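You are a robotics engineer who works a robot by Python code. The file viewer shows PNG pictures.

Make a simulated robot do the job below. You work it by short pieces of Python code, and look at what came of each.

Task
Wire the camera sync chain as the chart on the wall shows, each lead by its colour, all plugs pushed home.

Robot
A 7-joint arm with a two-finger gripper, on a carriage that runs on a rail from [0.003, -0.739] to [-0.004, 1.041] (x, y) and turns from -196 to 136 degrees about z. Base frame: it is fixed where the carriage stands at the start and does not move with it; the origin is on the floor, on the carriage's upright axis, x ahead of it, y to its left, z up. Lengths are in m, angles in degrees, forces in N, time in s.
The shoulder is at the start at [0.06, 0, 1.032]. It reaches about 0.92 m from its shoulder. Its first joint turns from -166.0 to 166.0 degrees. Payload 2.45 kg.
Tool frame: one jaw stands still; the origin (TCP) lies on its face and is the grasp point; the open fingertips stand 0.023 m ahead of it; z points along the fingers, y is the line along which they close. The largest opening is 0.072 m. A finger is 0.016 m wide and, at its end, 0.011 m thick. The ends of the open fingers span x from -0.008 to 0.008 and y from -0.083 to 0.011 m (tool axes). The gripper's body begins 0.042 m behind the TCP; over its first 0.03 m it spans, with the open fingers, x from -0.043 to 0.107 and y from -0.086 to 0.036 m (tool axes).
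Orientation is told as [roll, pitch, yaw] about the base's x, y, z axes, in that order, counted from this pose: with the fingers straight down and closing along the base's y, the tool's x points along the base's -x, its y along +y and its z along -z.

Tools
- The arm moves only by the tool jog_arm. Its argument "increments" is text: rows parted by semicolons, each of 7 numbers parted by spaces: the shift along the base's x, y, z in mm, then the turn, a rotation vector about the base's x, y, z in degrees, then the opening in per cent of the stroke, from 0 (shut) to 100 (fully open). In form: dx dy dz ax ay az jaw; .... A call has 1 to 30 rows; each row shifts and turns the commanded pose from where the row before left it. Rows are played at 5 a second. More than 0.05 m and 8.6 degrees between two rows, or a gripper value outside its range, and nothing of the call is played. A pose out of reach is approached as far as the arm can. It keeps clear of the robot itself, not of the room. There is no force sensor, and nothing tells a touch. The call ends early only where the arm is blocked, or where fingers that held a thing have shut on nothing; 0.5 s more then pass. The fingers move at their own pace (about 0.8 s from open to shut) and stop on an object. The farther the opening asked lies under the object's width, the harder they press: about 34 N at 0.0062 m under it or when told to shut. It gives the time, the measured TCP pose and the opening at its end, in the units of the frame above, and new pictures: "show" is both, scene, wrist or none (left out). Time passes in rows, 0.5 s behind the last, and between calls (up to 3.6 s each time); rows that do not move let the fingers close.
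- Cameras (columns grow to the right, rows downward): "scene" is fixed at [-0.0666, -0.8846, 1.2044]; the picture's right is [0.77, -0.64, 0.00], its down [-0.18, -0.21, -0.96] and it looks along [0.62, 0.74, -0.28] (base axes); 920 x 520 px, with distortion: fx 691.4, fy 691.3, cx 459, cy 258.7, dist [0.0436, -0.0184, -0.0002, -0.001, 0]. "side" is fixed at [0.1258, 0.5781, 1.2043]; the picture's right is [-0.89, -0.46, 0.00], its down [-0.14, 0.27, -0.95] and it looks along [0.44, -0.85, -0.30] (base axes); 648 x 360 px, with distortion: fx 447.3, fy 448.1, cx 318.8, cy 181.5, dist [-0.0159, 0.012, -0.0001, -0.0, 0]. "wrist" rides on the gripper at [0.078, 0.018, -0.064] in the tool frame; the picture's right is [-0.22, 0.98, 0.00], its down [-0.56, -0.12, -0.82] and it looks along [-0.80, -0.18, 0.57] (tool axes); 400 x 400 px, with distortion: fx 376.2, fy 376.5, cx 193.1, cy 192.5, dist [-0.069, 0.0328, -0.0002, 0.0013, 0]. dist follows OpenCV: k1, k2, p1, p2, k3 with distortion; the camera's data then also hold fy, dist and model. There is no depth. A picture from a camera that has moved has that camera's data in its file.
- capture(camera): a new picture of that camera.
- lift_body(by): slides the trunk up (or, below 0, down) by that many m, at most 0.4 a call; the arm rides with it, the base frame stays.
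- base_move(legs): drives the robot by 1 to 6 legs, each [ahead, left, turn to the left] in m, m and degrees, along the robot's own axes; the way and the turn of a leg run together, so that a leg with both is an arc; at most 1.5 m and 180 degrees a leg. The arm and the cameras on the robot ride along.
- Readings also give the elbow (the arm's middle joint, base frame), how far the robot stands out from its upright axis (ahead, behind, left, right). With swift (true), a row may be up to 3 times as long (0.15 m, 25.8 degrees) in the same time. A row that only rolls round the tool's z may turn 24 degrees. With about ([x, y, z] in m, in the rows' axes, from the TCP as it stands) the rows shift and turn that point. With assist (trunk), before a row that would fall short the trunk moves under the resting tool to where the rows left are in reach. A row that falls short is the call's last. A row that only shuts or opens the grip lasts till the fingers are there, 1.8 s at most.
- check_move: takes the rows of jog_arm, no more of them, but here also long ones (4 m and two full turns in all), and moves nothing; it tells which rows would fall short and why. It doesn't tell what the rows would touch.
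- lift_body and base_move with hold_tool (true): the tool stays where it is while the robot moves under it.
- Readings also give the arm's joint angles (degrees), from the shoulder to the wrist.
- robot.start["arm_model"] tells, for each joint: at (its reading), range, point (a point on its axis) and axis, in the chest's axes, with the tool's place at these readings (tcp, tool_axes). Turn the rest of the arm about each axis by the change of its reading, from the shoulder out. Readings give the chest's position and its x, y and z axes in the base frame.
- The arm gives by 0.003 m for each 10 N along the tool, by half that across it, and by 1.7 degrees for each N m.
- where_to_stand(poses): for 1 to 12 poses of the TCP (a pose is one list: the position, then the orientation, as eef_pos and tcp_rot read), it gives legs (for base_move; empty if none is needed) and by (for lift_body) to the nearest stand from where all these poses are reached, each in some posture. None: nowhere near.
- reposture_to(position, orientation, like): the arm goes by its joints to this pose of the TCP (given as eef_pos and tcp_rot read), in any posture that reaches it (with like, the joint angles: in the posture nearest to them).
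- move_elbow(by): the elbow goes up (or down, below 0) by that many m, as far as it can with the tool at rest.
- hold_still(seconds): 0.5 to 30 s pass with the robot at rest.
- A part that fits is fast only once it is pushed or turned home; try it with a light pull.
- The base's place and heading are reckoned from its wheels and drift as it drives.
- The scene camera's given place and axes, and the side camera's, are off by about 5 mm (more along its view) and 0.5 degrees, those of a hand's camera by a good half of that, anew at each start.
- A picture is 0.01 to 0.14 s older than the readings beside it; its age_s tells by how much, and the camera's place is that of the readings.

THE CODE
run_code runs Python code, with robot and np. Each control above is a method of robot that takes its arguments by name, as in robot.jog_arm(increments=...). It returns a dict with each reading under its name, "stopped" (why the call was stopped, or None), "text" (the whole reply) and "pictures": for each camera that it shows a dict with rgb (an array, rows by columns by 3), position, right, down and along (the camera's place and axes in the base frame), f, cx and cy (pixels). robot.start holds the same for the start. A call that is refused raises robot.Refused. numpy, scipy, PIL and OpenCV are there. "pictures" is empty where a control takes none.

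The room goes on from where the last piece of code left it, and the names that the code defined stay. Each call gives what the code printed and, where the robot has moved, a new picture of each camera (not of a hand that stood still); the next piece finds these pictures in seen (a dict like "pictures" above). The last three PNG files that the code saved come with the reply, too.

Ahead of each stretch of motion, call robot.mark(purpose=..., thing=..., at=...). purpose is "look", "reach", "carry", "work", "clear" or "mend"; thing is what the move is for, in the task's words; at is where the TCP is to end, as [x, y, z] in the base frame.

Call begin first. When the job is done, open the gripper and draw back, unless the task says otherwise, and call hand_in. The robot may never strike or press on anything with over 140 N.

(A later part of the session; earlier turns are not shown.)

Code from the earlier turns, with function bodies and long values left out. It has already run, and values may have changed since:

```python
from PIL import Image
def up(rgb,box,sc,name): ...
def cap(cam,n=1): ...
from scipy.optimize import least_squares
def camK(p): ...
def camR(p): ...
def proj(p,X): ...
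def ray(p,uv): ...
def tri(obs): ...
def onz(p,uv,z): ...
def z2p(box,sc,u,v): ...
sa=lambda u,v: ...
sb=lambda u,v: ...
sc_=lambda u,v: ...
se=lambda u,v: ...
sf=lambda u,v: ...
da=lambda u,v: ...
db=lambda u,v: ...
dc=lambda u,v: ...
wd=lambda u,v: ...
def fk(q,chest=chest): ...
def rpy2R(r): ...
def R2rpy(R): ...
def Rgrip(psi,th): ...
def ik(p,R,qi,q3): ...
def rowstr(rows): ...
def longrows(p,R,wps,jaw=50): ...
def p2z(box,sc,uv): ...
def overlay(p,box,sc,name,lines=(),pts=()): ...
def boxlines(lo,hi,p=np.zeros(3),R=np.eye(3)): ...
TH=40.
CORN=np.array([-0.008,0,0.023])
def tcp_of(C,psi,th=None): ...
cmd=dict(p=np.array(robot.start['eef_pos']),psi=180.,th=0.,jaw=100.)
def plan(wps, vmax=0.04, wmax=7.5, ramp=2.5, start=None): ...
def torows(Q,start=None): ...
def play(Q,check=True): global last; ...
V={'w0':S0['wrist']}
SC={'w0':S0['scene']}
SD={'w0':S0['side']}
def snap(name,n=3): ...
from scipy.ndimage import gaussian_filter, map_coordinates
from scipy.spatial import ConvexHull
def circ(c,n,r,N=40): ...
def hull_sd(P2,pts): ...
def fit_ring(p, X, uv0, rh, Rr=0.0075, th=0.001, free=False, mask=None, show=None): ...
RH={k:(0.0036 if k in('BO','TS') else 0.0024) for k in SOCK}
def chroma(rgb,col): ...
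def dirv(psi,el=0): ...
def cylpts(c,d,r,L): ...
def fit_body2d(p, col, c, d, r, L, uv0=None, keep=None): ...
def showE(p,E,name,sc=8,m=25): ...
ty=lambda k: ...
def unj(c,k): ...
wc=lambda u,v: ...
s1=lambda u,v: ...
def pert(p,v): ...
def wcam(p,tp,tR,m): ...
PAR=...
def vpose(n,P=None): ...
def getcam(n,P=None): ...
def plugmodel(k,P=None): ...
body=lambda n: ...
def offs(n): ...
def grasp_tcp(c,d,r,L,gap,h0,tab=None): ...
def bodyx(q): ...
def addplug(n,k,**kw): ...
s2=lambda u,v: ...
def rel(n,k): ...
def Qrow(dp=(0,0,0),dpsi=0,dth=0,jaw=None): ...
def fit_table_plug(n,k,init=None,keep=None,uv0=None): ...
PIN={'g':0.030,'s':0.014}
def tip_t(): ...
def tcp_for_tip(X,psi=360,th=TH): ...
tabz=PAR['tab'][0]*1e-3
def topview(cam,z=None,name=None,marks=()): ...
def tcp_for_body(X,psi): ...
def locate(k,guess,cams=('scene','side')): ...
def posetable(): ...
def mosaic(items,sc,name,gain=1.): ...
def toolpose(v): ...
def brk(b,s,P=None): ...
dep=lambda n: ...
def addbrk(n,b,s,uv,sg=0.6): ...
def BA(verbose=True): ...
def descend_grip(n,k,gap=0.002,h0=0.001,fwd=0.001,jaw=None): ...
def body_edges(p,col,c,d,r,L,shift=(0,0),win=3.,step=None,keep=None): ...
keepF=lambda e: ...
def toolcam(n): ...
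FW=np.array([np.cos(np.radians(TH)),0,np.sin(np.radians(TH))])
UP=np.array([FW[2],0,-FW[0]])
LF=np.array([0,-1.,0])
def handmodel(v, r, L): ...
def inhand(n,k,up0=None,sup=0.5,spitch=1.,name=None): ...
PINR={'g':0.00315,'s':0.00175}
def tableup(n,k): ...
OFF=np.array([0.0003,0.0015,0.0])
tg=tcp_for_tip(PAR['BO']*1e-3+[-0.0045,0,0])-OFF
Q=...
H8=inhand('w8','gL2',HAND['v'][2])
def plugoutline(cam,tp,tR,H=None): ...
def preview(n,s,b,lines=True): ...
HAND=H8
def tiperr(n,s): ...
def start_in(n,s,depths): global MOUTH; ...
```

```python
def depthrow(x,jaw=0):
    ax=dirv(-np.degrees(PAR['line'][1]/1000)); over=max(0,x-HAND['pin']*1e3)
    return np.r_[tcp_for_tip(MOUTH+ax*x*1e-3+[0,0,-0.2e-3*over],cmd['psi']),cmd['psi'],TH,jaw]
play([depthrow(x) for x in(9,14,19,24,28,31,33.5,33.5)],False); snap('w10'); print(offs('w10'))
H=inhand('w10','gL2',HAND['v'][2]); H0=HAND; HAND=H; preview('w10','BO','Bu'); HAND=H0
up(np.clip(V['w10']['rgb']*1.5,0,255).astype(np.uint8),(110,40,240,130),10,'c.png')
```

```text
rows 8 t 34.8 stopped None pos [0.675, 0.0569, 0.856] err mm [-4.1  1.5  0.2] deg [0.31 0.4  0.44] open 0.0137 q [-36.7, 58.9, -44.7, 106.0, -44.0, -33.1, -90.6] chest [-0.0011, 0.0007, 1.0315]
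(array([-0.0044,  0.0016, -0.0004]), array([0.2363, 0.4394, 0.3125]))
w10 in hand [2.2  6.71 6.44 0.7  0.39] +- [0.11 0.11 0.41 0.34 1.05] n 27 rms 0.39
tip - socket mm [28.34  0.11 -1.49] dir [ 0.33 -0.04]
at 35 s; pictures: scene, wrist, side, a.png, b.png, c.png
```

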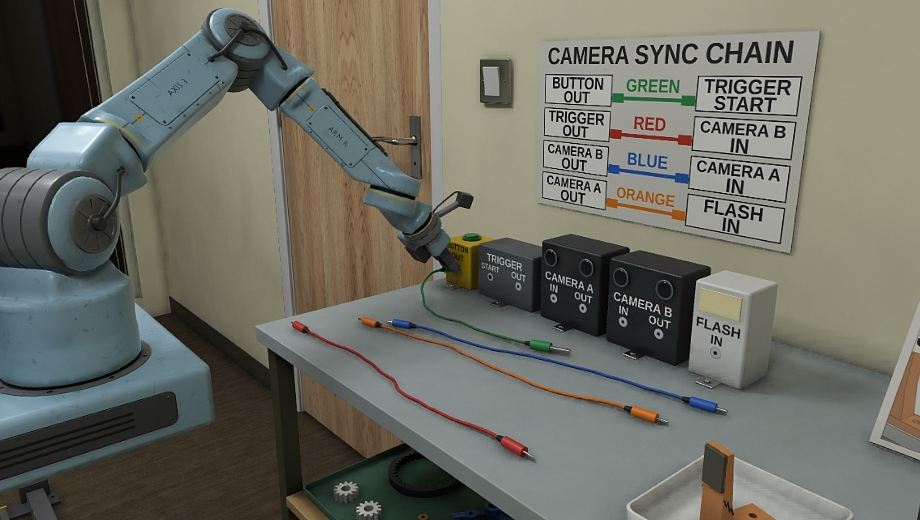

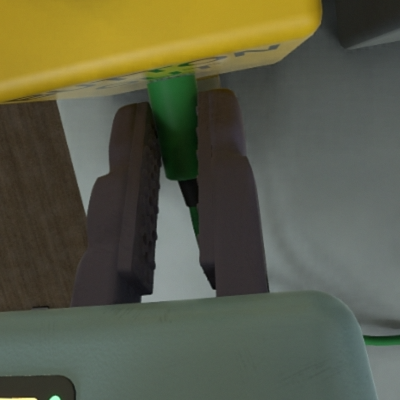

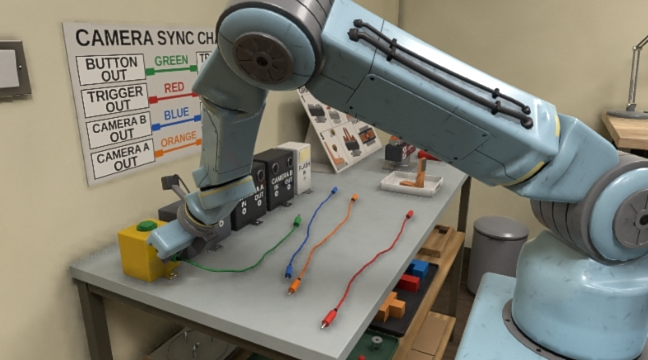

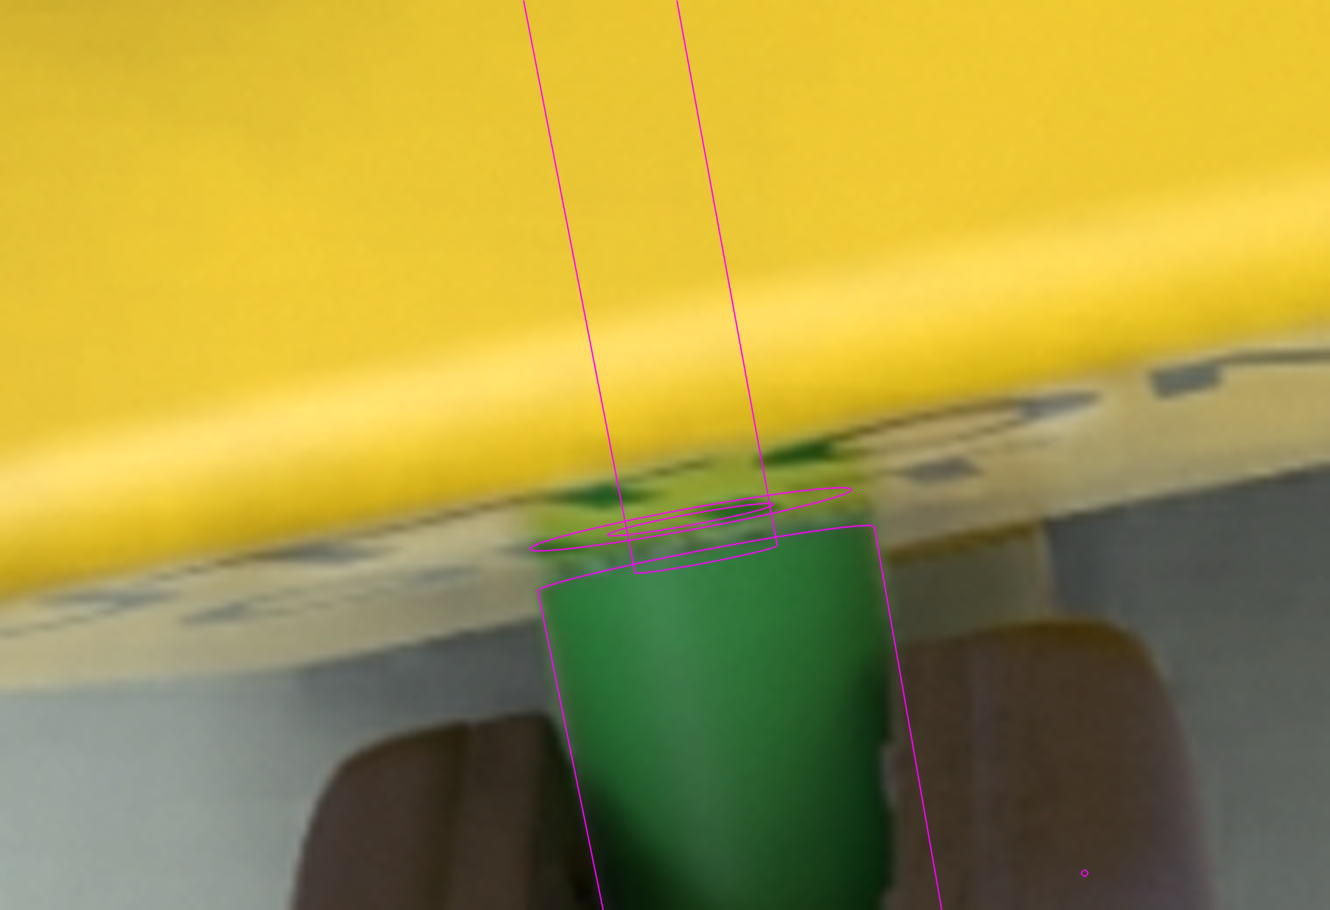

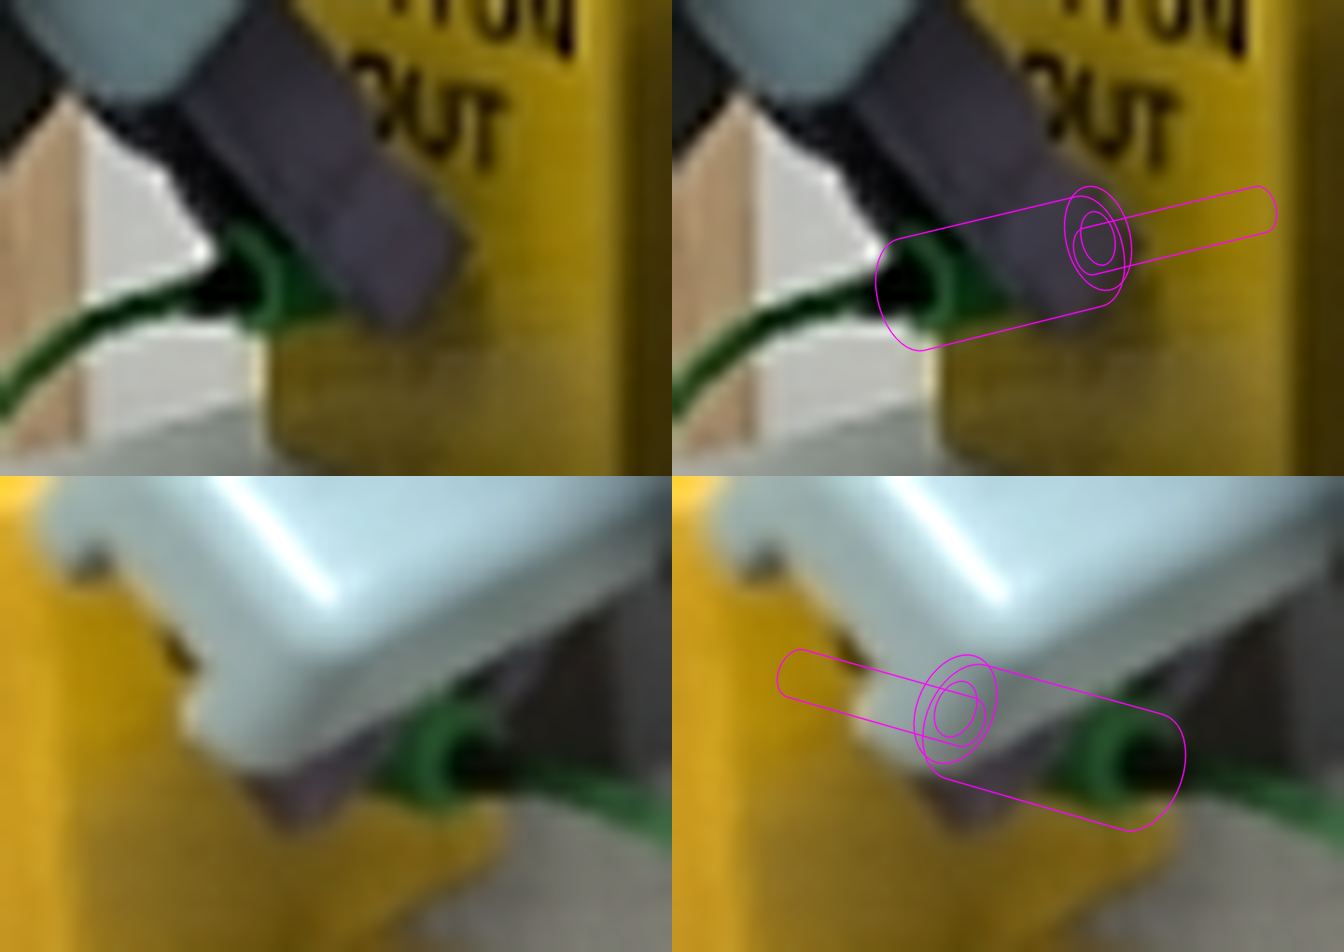

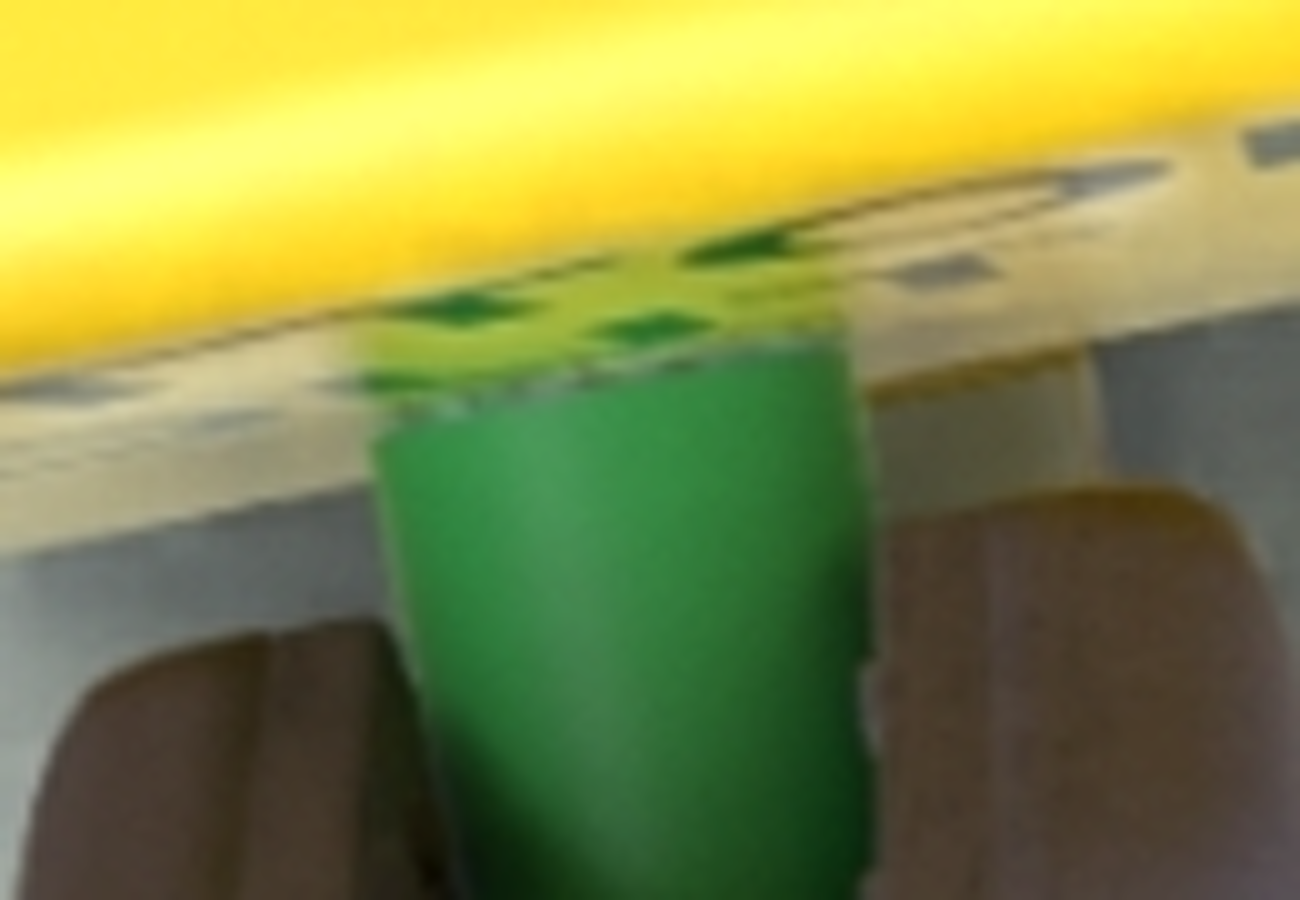

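```python
robot.mark(purpose='work',thing='light pull on green plug in BUTTON OUT',at=[float(v) for v in depthrow(28.5)[:3]])
play([depthrow(x) for x in(30.5,28.5)],False); snap('w11'); print(offs('w11'))
mosaic([(V['w10']['rgb'],(130,45,210,125)),(V['w11']['rgb'],(130,45,210,125))],9,'a.png',1.4)
```

```text
rows 2 t 35.3 stopped None pos [0.6749, 0.057, 0.8558] err mm [ 0.8  1.7 -0.7] deg [0.08 0.2  0.15] open 0.0137 q [-37.1, 59.0, -45.1, 106.2, -43.1, -33.3, -91.0] chest [0.0, 0.0014, 1.0317]
(array([ 0.0018,  0.002 , -0.0009]), array([0.0889, 0.1844, 0.2215]))
at 35 s; pictures: scene, wrist, side, a.png
```

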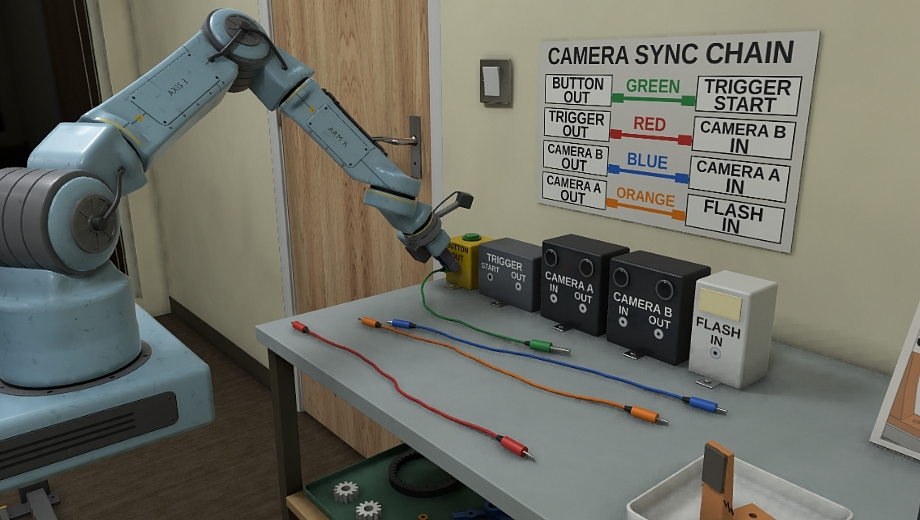

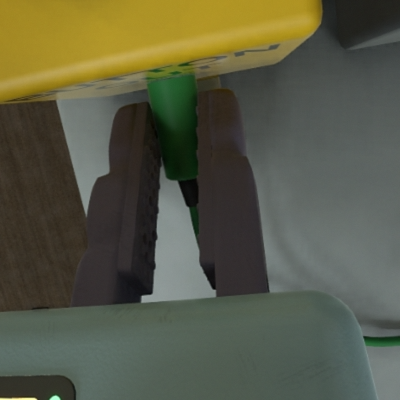

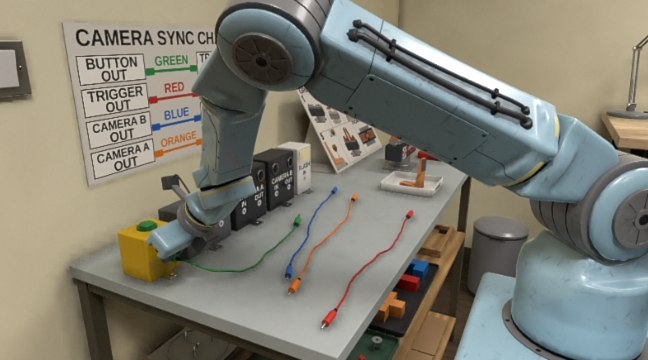

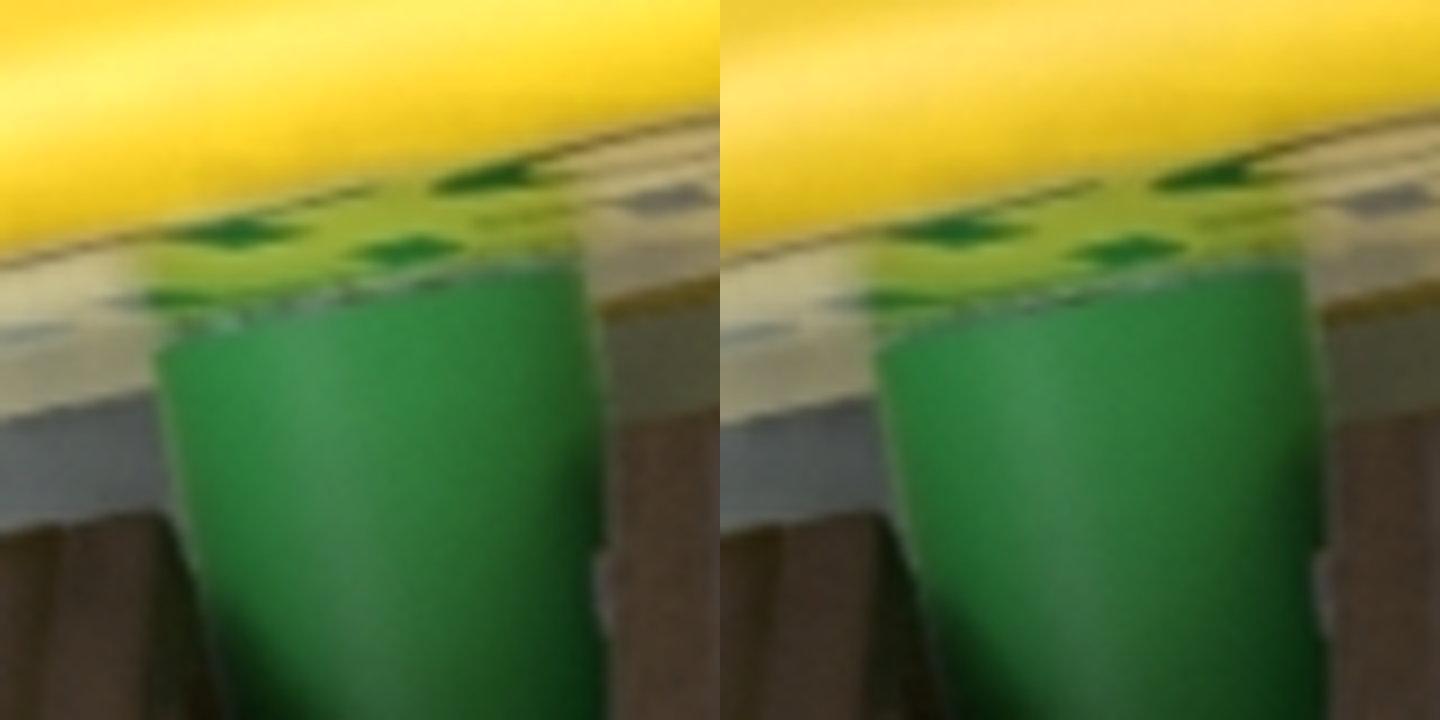

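```python
def top(name='a.png',**kw): return topview(dict(getcam('scene'),rgb=cap('scene',2)['rgb']),name=name,**kw)
top()
g=onz(getcam('scene'),(543,346),tabz+0.0075); print(g)
m=locate('gR2',[g[0],g[1],-65])
```

```text
[ 0.6063 -0.2484  0.8084]
gR2 [ 605.5 -244.3  -68.4] n [56, 27] rms 0.28
at 35 s; pictures: a.png
```

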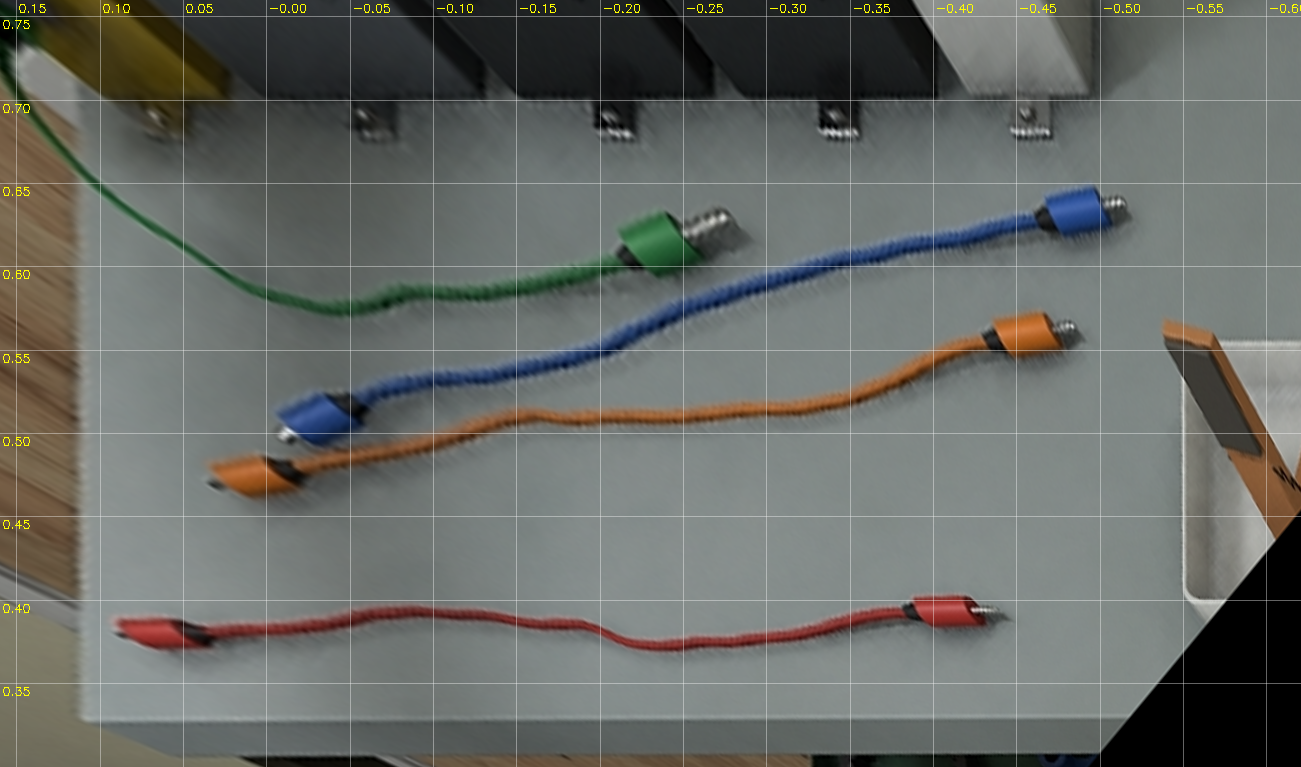

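```python
def release_and_reach(m,thing,via=(),x0=None,jaw=36,jaw2=None,h=0.028,psi_add=0,gap=0.0035,vmax=0.032,dry=False):
    tg,psi=grasp_tcp(*m,gap,0.001); psi+=psi_add
    q1=depthrow(HAND['pin']*1e3-0.8 if x0 is None else x0); q1[5]=jaw
    st=dict(p=cmd['p'],psi=cmd['psi'],th=TH,jaw=jaw); j2=jaw2 or jaw
    back=cmd['p']+[-0.022,-0.004,0.032]
    Q=plan([(cmd['p']+[-0.003,-0.0025,0.006],cmd['psi'],TH,jaw),(back,cmd['psi']+np.sign(psi-cmd['psi'])*3,TH,jaw)]+[(v[0],v[1],TH,j2) for v in via]+[(tg-OFF-dirv(psi)*0.003+[0,0,h],psi,TH,j2)],vmax=vmax,wmax=8,ramp=2.5,start=st)
    print(len(Q),'max body x',round(max(bodyx(q)[0] for q in Q),4))
    c=robot.check_move(increments=rowstr(torows(Q)))['text']
    if dry or 'every row' not in c: print(c); return Q
    robot.mark(purpose='clear',thing='the seated plug',at=[float(v) for v in back])
    play([Qrow(jaw=jaw)],False)
    robot.mark(purpose='reach',thing=thing,at=[float(v) for v in tg])
    play(Q,False); return Q
Q=release_and_reach(m,'green lead, free plug',via=[([0.615,-0.08,0.90],325)])
snap('w12'); print(offs('w12'))
E=addplug('w12','gR2',keep=keepF); BA(['gR2','vw12','tab','dim']); rel('w12','gR2')
mosaic([(SC['w12']['rgb'],(420,240,490,300)),(SD['w12']['rgb'],(140,228,210,288))],10,'a.png',1.3)
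```

```text
14 max body x 0.6625
rows 1 t 36.0 stopped None pos [0.6746, 0.0552, 0.8557] err mm [ 0.5 -0.1 -0.8] deg [ 0.   -0.   -0.02] open 0.0257 q [-37.2, 59.1, -45.2, 106.4, -42.7, -33.4, -91.2] chest [-0.0001, 0.0013, 1.0317]
rows 14 t 39.2 stopped None pos [0.5899, -0.2359, 0.8513] err mm [ 0.1  0.8 -1.1] deg [ 0.19  0.07 -0.19] open 0.0257 q [-11.8, 56.7, -38.6, 105.9, -43.7, 5.5, -77.0] chest [0.0, 0.0012, 1.0317]
(array([ 0.0007,  0.001 , -0.0006]), array([ 0.1374,  0.0966, -0.1052]))
tab [800.63] +- [0.48]
dim [ 7.45 29.96  5.88 28.24] +- [0.08 0.18 0.13 0.45]
gR2 [ 605.68 -243.66  -66.95] +- [0.4  0.43 0.56]
vw12 [-0.15 -0.42 -0.1  -0.01  0.   -0.  ] +- [0.37 0.4  0.45 0.08 0.08 0.08]
large []
corner above table 28.26, gap 4.09, behind front 19.39, yaw diff 1.58
at 39 s; pictures: scene, wrist, side, a.png
```

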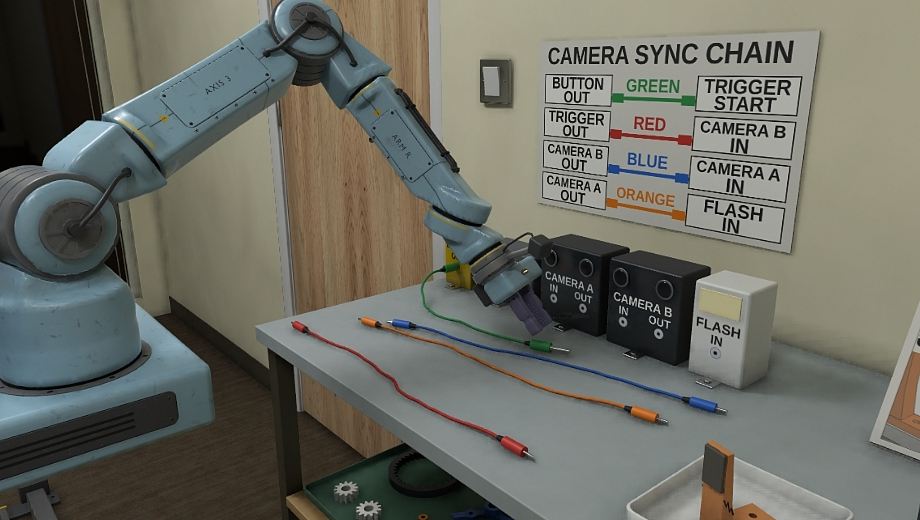

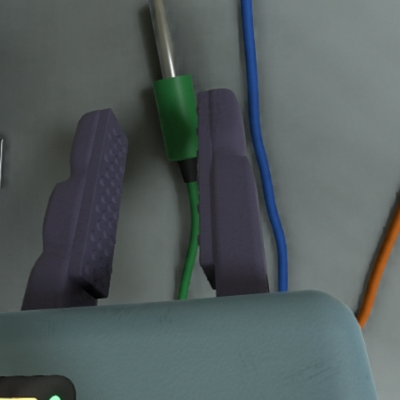

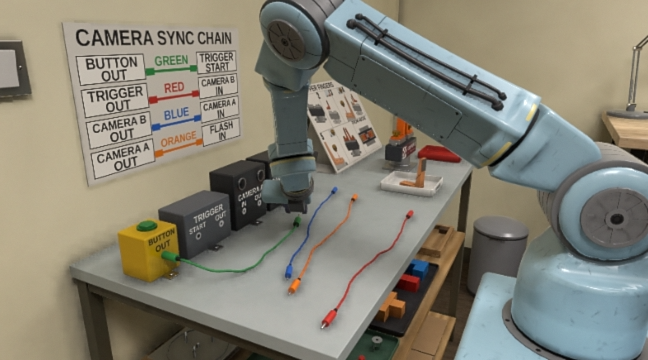

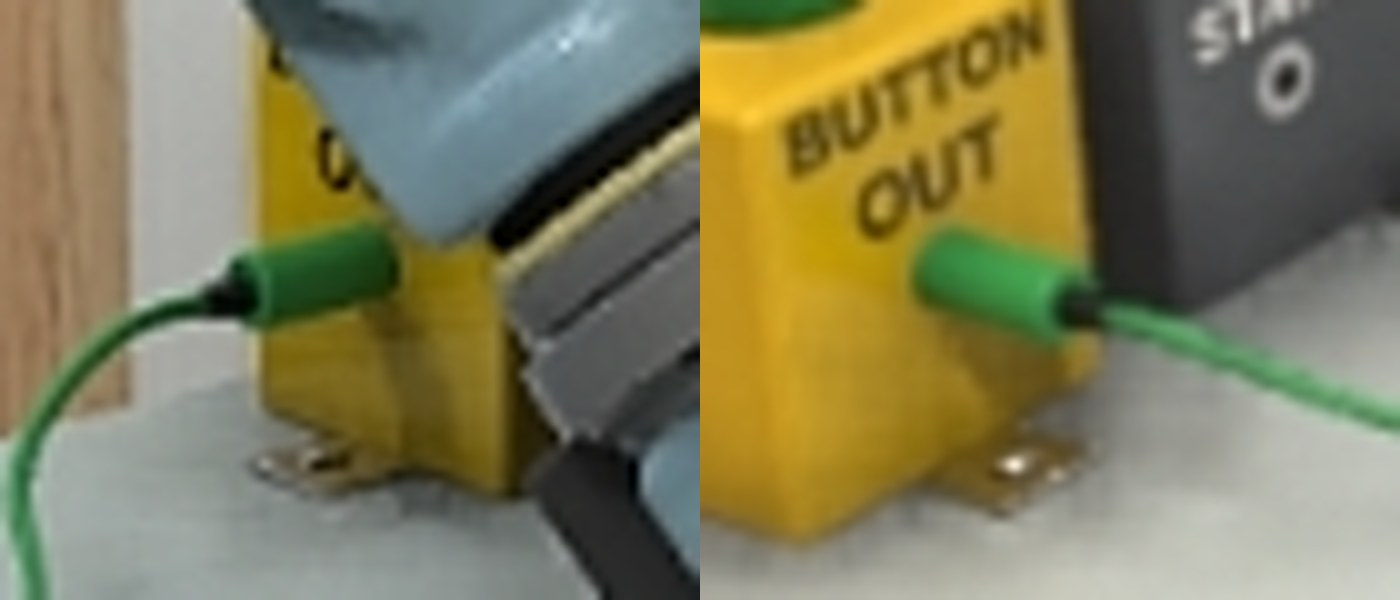

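```python
descend_grip('w12','gR2'); snap('w13')
HAND=inhand('w13','gR2',tableup('w13','gR2')); print(tableup('w13','gR2'))
assert 0.0125<last['opening']<0.015
OFF=np.array([0.0005,0.0015,-0.0003])
tg=tcp_for_tip(PAR['TS']*1e-3+[-0.004,0,0])-OFF
Q=plan([(cmd['p']+[0.002,0.006,0.035],cmd['psi']+2,TH,0),([0.622,-0.11,0.935],335,TH,0),(tg+[-0.008,0.008,0.055],358,TH,0),(tg,360,TH,0)],vmax=0.022,wmax=7,ramp=2.5)
print(len(Q),max((q[:3]+Rgrip(q[3],q[4])@tip_t())[0] for q in Q[:-3]),max(bodyx(q)[0] for q in Q))
robot.mark(purpose='carry',thing='green plug to TRIGGER START',at=[float(v) for v in tg])
play(Q); snap('w14'); print(offs('w14'))
HAND=inhand('w14','gR2',HAND['v'][2]); preview('w14','TS','T')
cw=getcam('w14'); overlay(dict(cw,rgb=np.clip(cw['rgb']*1.3,0,255).astype(np.uint8)),(0,0,400,130),4,'c.png',[],[brk(b,s) for b in('Bu','T') for s in(1,-1)]);
```

```text
rows 7 t 41.1 stopped None pos [0.5927, -0.239, 0.8252] err mm [ 0.2 -0.4  0.1] deg [0.18 0.08 0.14] open 0.0137 q [-12.6, 61.1, -40.5, 105.2, -42.3, 0.5, -74.7] chest [-0.0001, 0.0013, 1.0317]
w13 in hand [ 1.84  6.78  5.46 -2.56  0.27] +- [0.1  0.08 0.29 0.32 0.92] n 35 rms 0.35
5.997333033256558
18 0.6935311156436357 0.6608307641229725
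rows 18 t 45.1 stopped None pos [0.642, -0.032, 0.8587] err mm [-0.5  0.3  0.7] deg [-0.08  0.1  -0.26] open 0.0137 q [-27.6, 55.8, -43.9, 113.8, -37.3, -42.4, -103.2] chest [-0.0001, 0.0013, 1.0317]
(array([-0.0005,  0.0017,  0.0014]), array([-0.1211,  0.1131, -0.2047]))
w14 in hand [ 1.71  6.7   4.91 -1.65 -0.26] +- [0.09 0.1  0.31 0.37 0.87] n 34 rms 0.33
tip - socket mm [-5.15  0.57  0.58] dir [-1.86 -0.37]
at 45 s; pictures: scene, wrist, side, a.png, b.png, c.png
```

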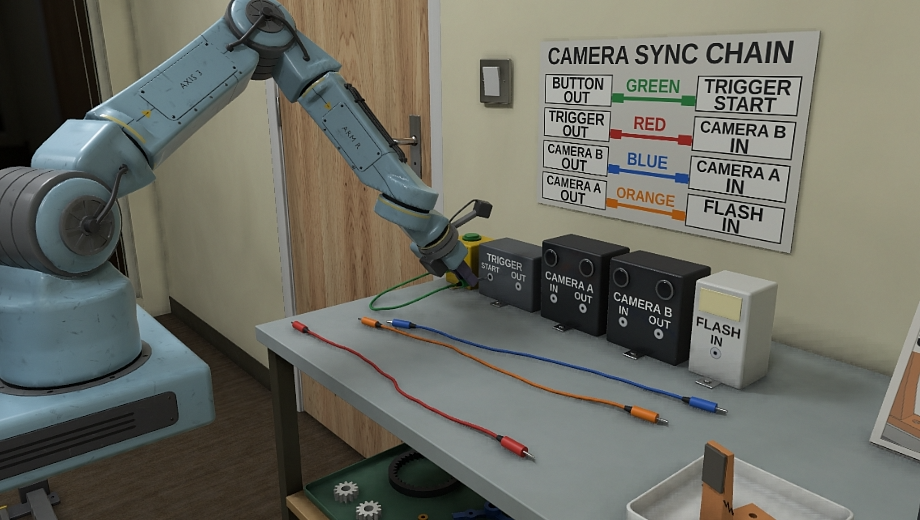

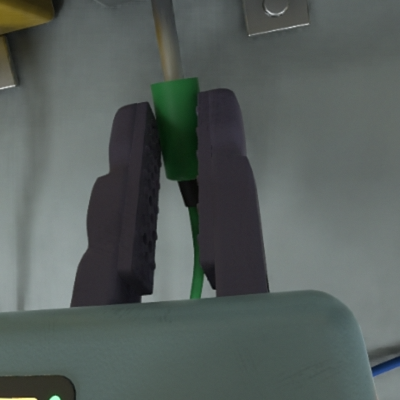

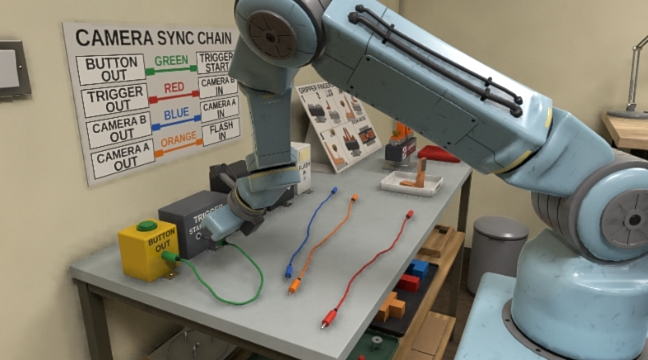

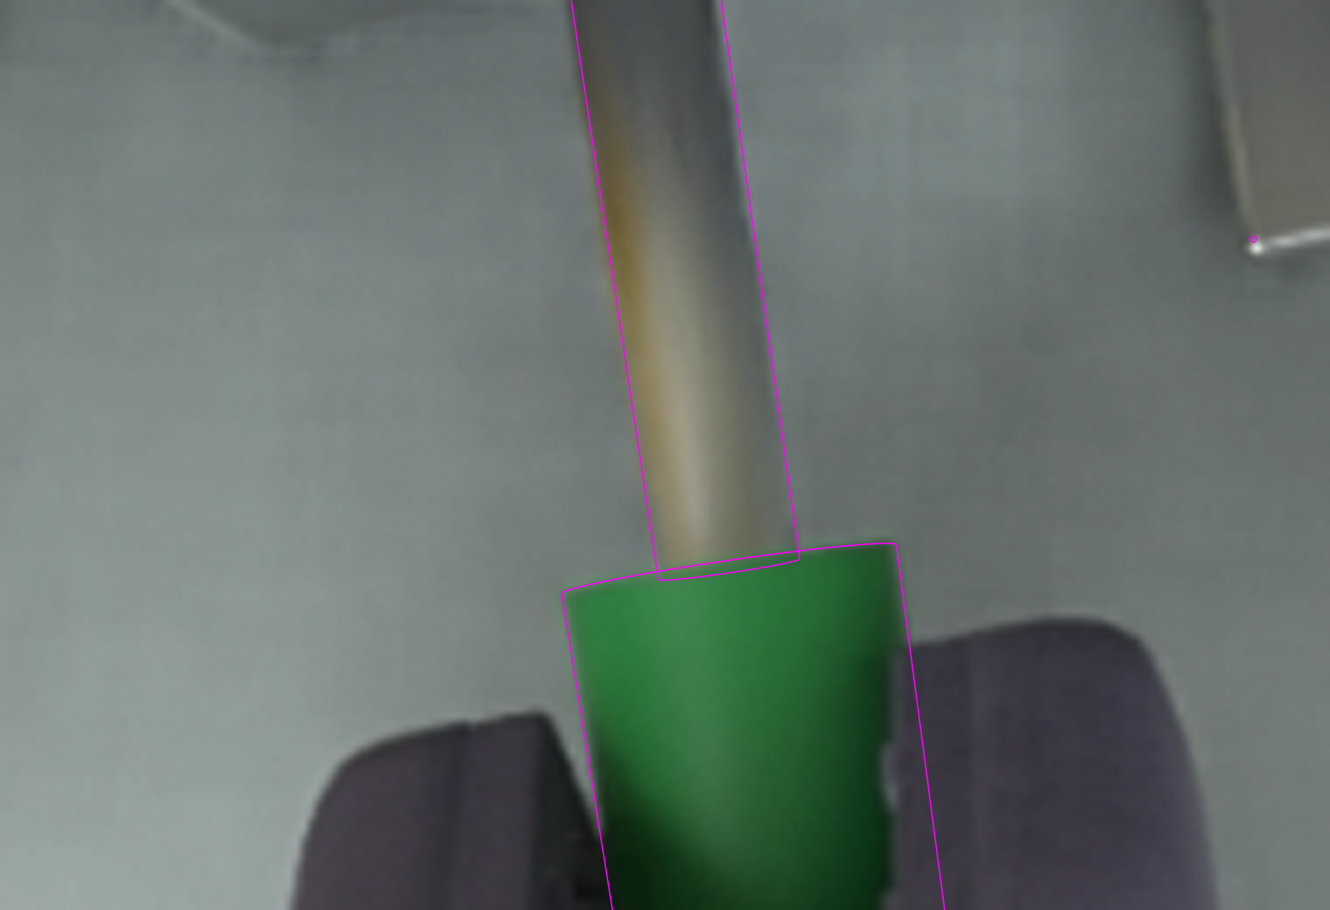

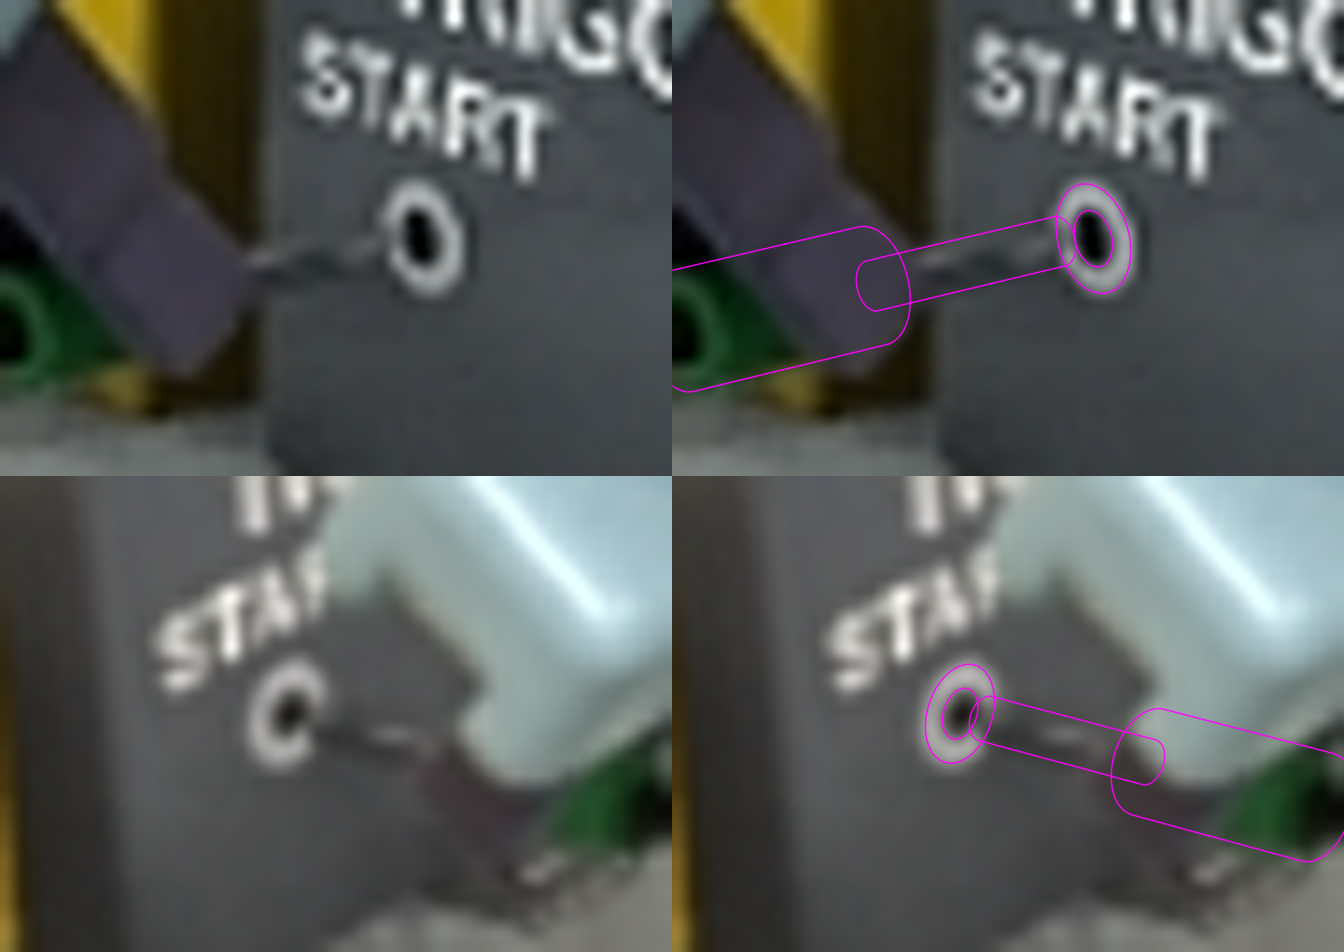

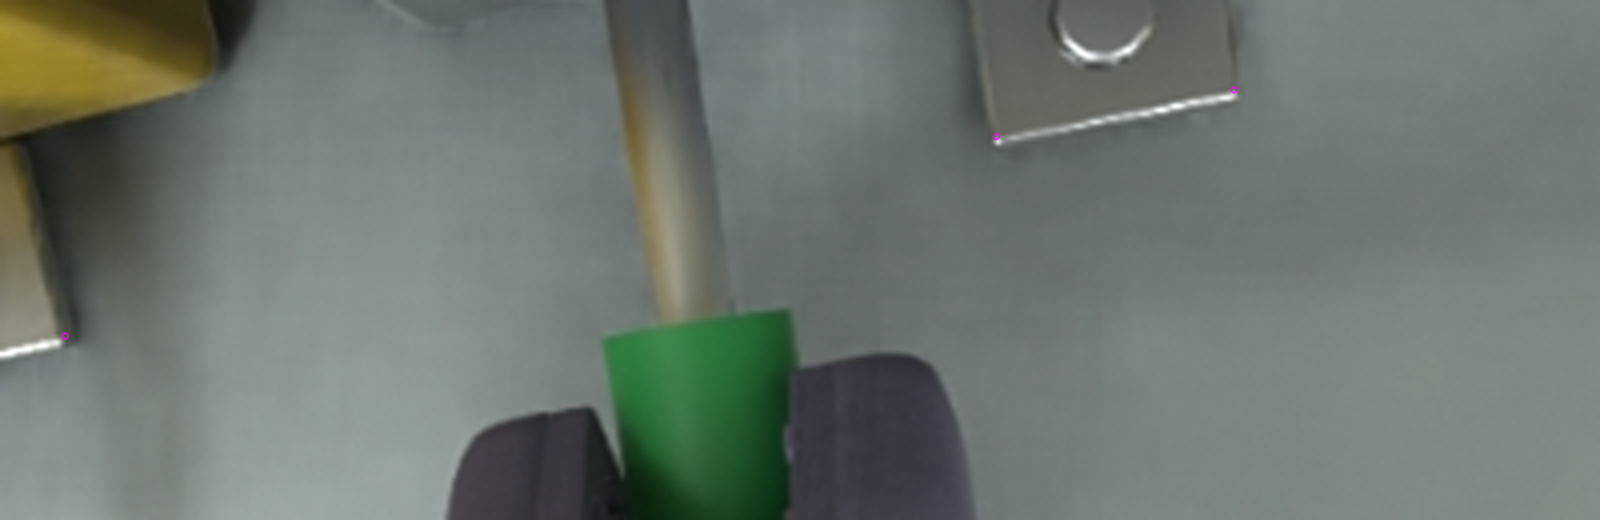

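```python
addbrk('w14','T',1,z2p((70,0),7,1256,247));addbrk('w14','T',-1,z2p((0,0),4,1234,95));addbrk('w14','Bu',-1,z2p((0,0),4,64,341))
BA(['TS','vw14'])
robot.mark(purpose='work',thing='push green plug into TRIGGER START',at=[float(v) for v in tcp_for_tip(PAR['TS']*1e-3+[0.030,0,0])])
start_in('w14','TS',[-3,-1.5,0.5,3,7]); snap('w15'); print(offs('w15'))
inhand('w15','gR2',HAND['v'][2]); preview('w15','TS','T')
```

```text
TS [702.36 -26.04 840.6 ] +- [0.42 0.45 0.52]
vw14 [ 0.34 -0.02 -0.05 -0.   -0.01 -0.  ] +- [0.29 0.3  0.41 0.08 0.08 0.07]
large []
err [-4.75  0.57  0.52] -2.07
rows 5 t 46.5 stopped None pos [0.6536, -0.0334, 0.8578] err mm [-0.8  1.   0.4] deg [-0.08 -0.   -0.12] open 0.0137 q [-26.1, 56.4, -43.2, 111.5, -39.2, -42.8, -102.7] chest [-0.0003, 0.0013, 1.0318]
(array([-0.0012,  0.0011,  0.0003]), array([-0.1259, -0.0169, -0.1507]))
w15 in hand [ 1.66  6.75  4.81 -1.13 -0.45] +- [0.09 0.11 0.28 0.43 0.93] n 30 rms 0.32
tip - socket mm [ 6.03 -0.45 -0.91] dir [-0.14 -0.24]
at 47 s; pictures: scene, wrist, side, a.png, b.png
```

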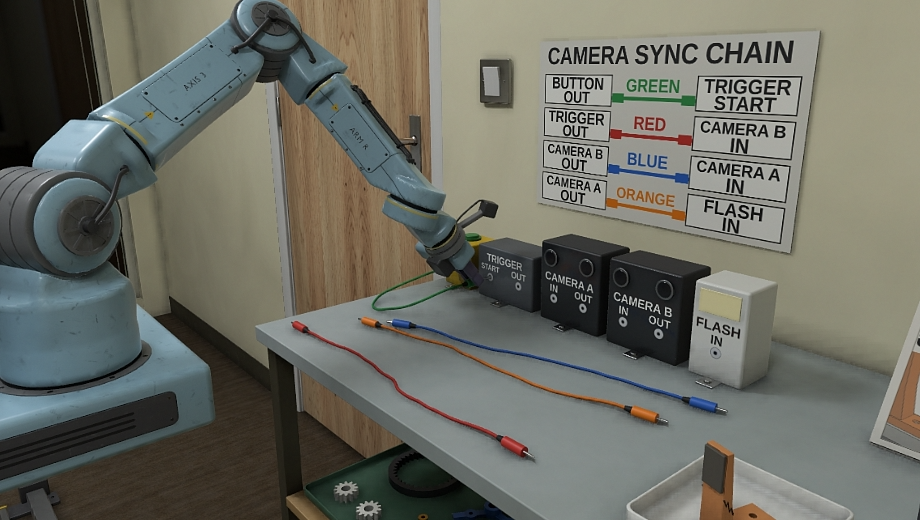

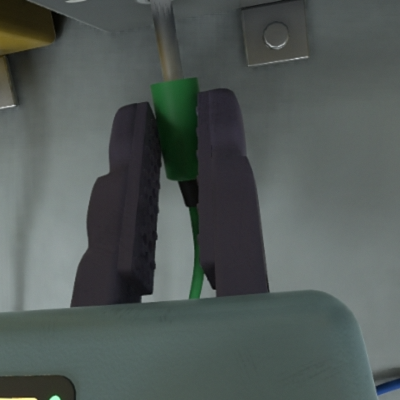

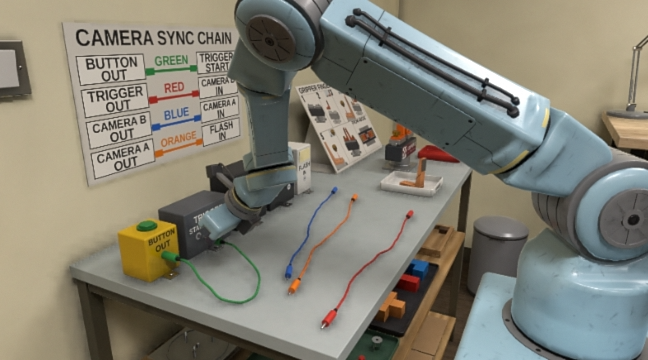

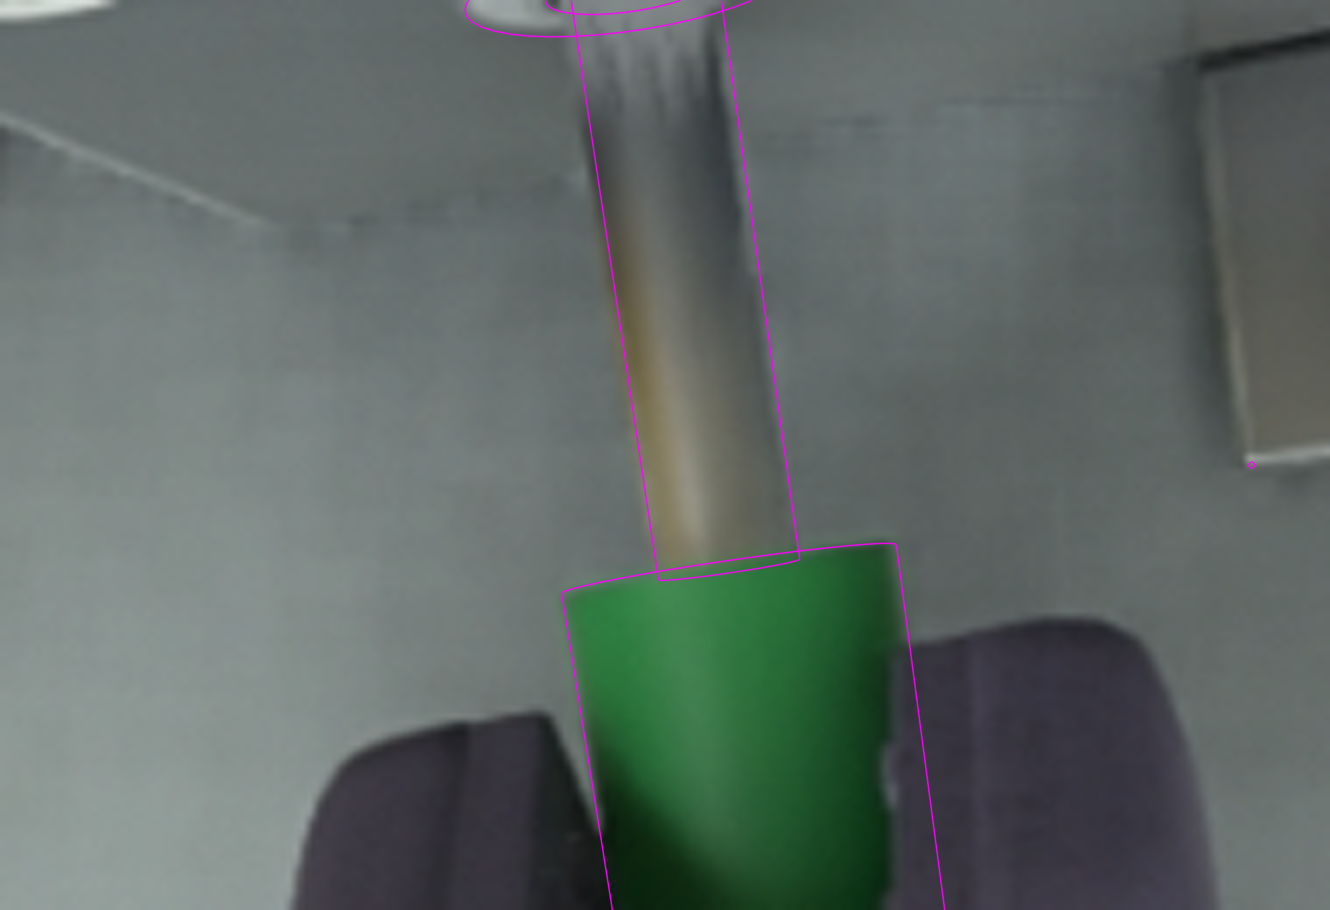

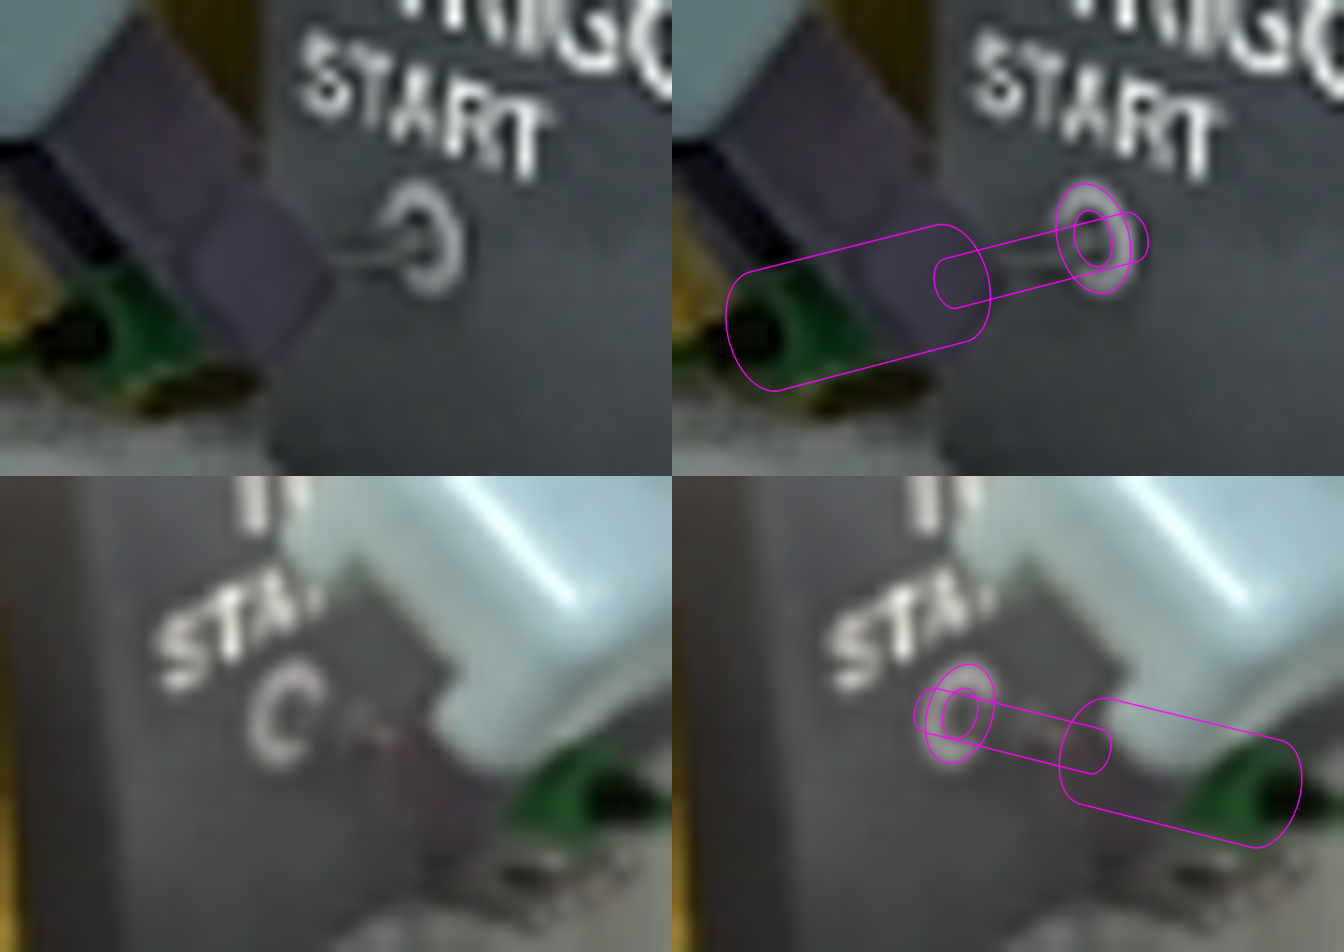

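```python
MOUTH=MOUTH+[0.0006,0.0003,0.0004]
play([depthrow(x) for x in(9,14,19,24,28,31,33.3,33.3)],False); snap('w16'); print(offs('w16'))
robot.mark(purpose='work',thing='light pull on green plug in TRIGGER START',at=[float(v) for v in depthrow(28.5)[:3]])
play([depthrow(x) for x in(30.5,28.4)],False); snap('w17'); print(offs('w17'))
mosaic([(V['w16']['rgb'],(130,45,210,125)),(V['w17']['rgb'],(130,45,210,125))],9,'a.png',1.6)
for n in('w16','w17'): inhand(n,'gR2',HAND['v'][2]); print(tiperr(n,'TS'))
top('b.png');
```

```text
rows 8 t 48.3 stopped None pos [0.6779, -0.0326, 0.8575] err mm [-3.4  1.4  0.3] deg [-0.09  0.4  -0.32] open 0.0137 q [-24.3, 57.2, -41.6, 106.0, -45.0, -39.2, -98.6] chest [-0.0001, -0.0006, 1.0324]
(array([-0.0033,  0.0009,  0.0005]), array([-0.1768,  0.3245, -0.2032]))
rows 2 t 49.0 stopped None pos [0.6778, -0.0326, 0.8574] err mm [ 1.4  1.4 -0.4] deg [-0.15 -0.   -0.39] open 0.0137 q [-24.5, 57.2, -41.8, 106.4, -44.0, -39.6, -99.2] chest [0.0006, 0.0006, 1.0337]
(array([0.0008, 0.0015, 0.    ]), array([-0.1916,  0.0596, -0.3187]))
w16 in hand [ 1.74  6.76  5.06 -1.59 -0.13] +- [0.16 0.14 0.48 0.45 0.99] n 22 rms 0.48
(array([ 0.0307, -0.0003, -0.0013]), np.float64(-0.4115684360062486))
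w17 in hand [ 2.18  5.97  7.26 -0.09 -0.51] +- [0.12 0.17 0.61 0.46 1.13] n 21 rms 0.73
(array([ 0.03  ,  0.0001, -0.0008]), np.float64(-0.5266596732915279))
at 49 s; pictures: scene, wrist, side, a.png, b.png
```

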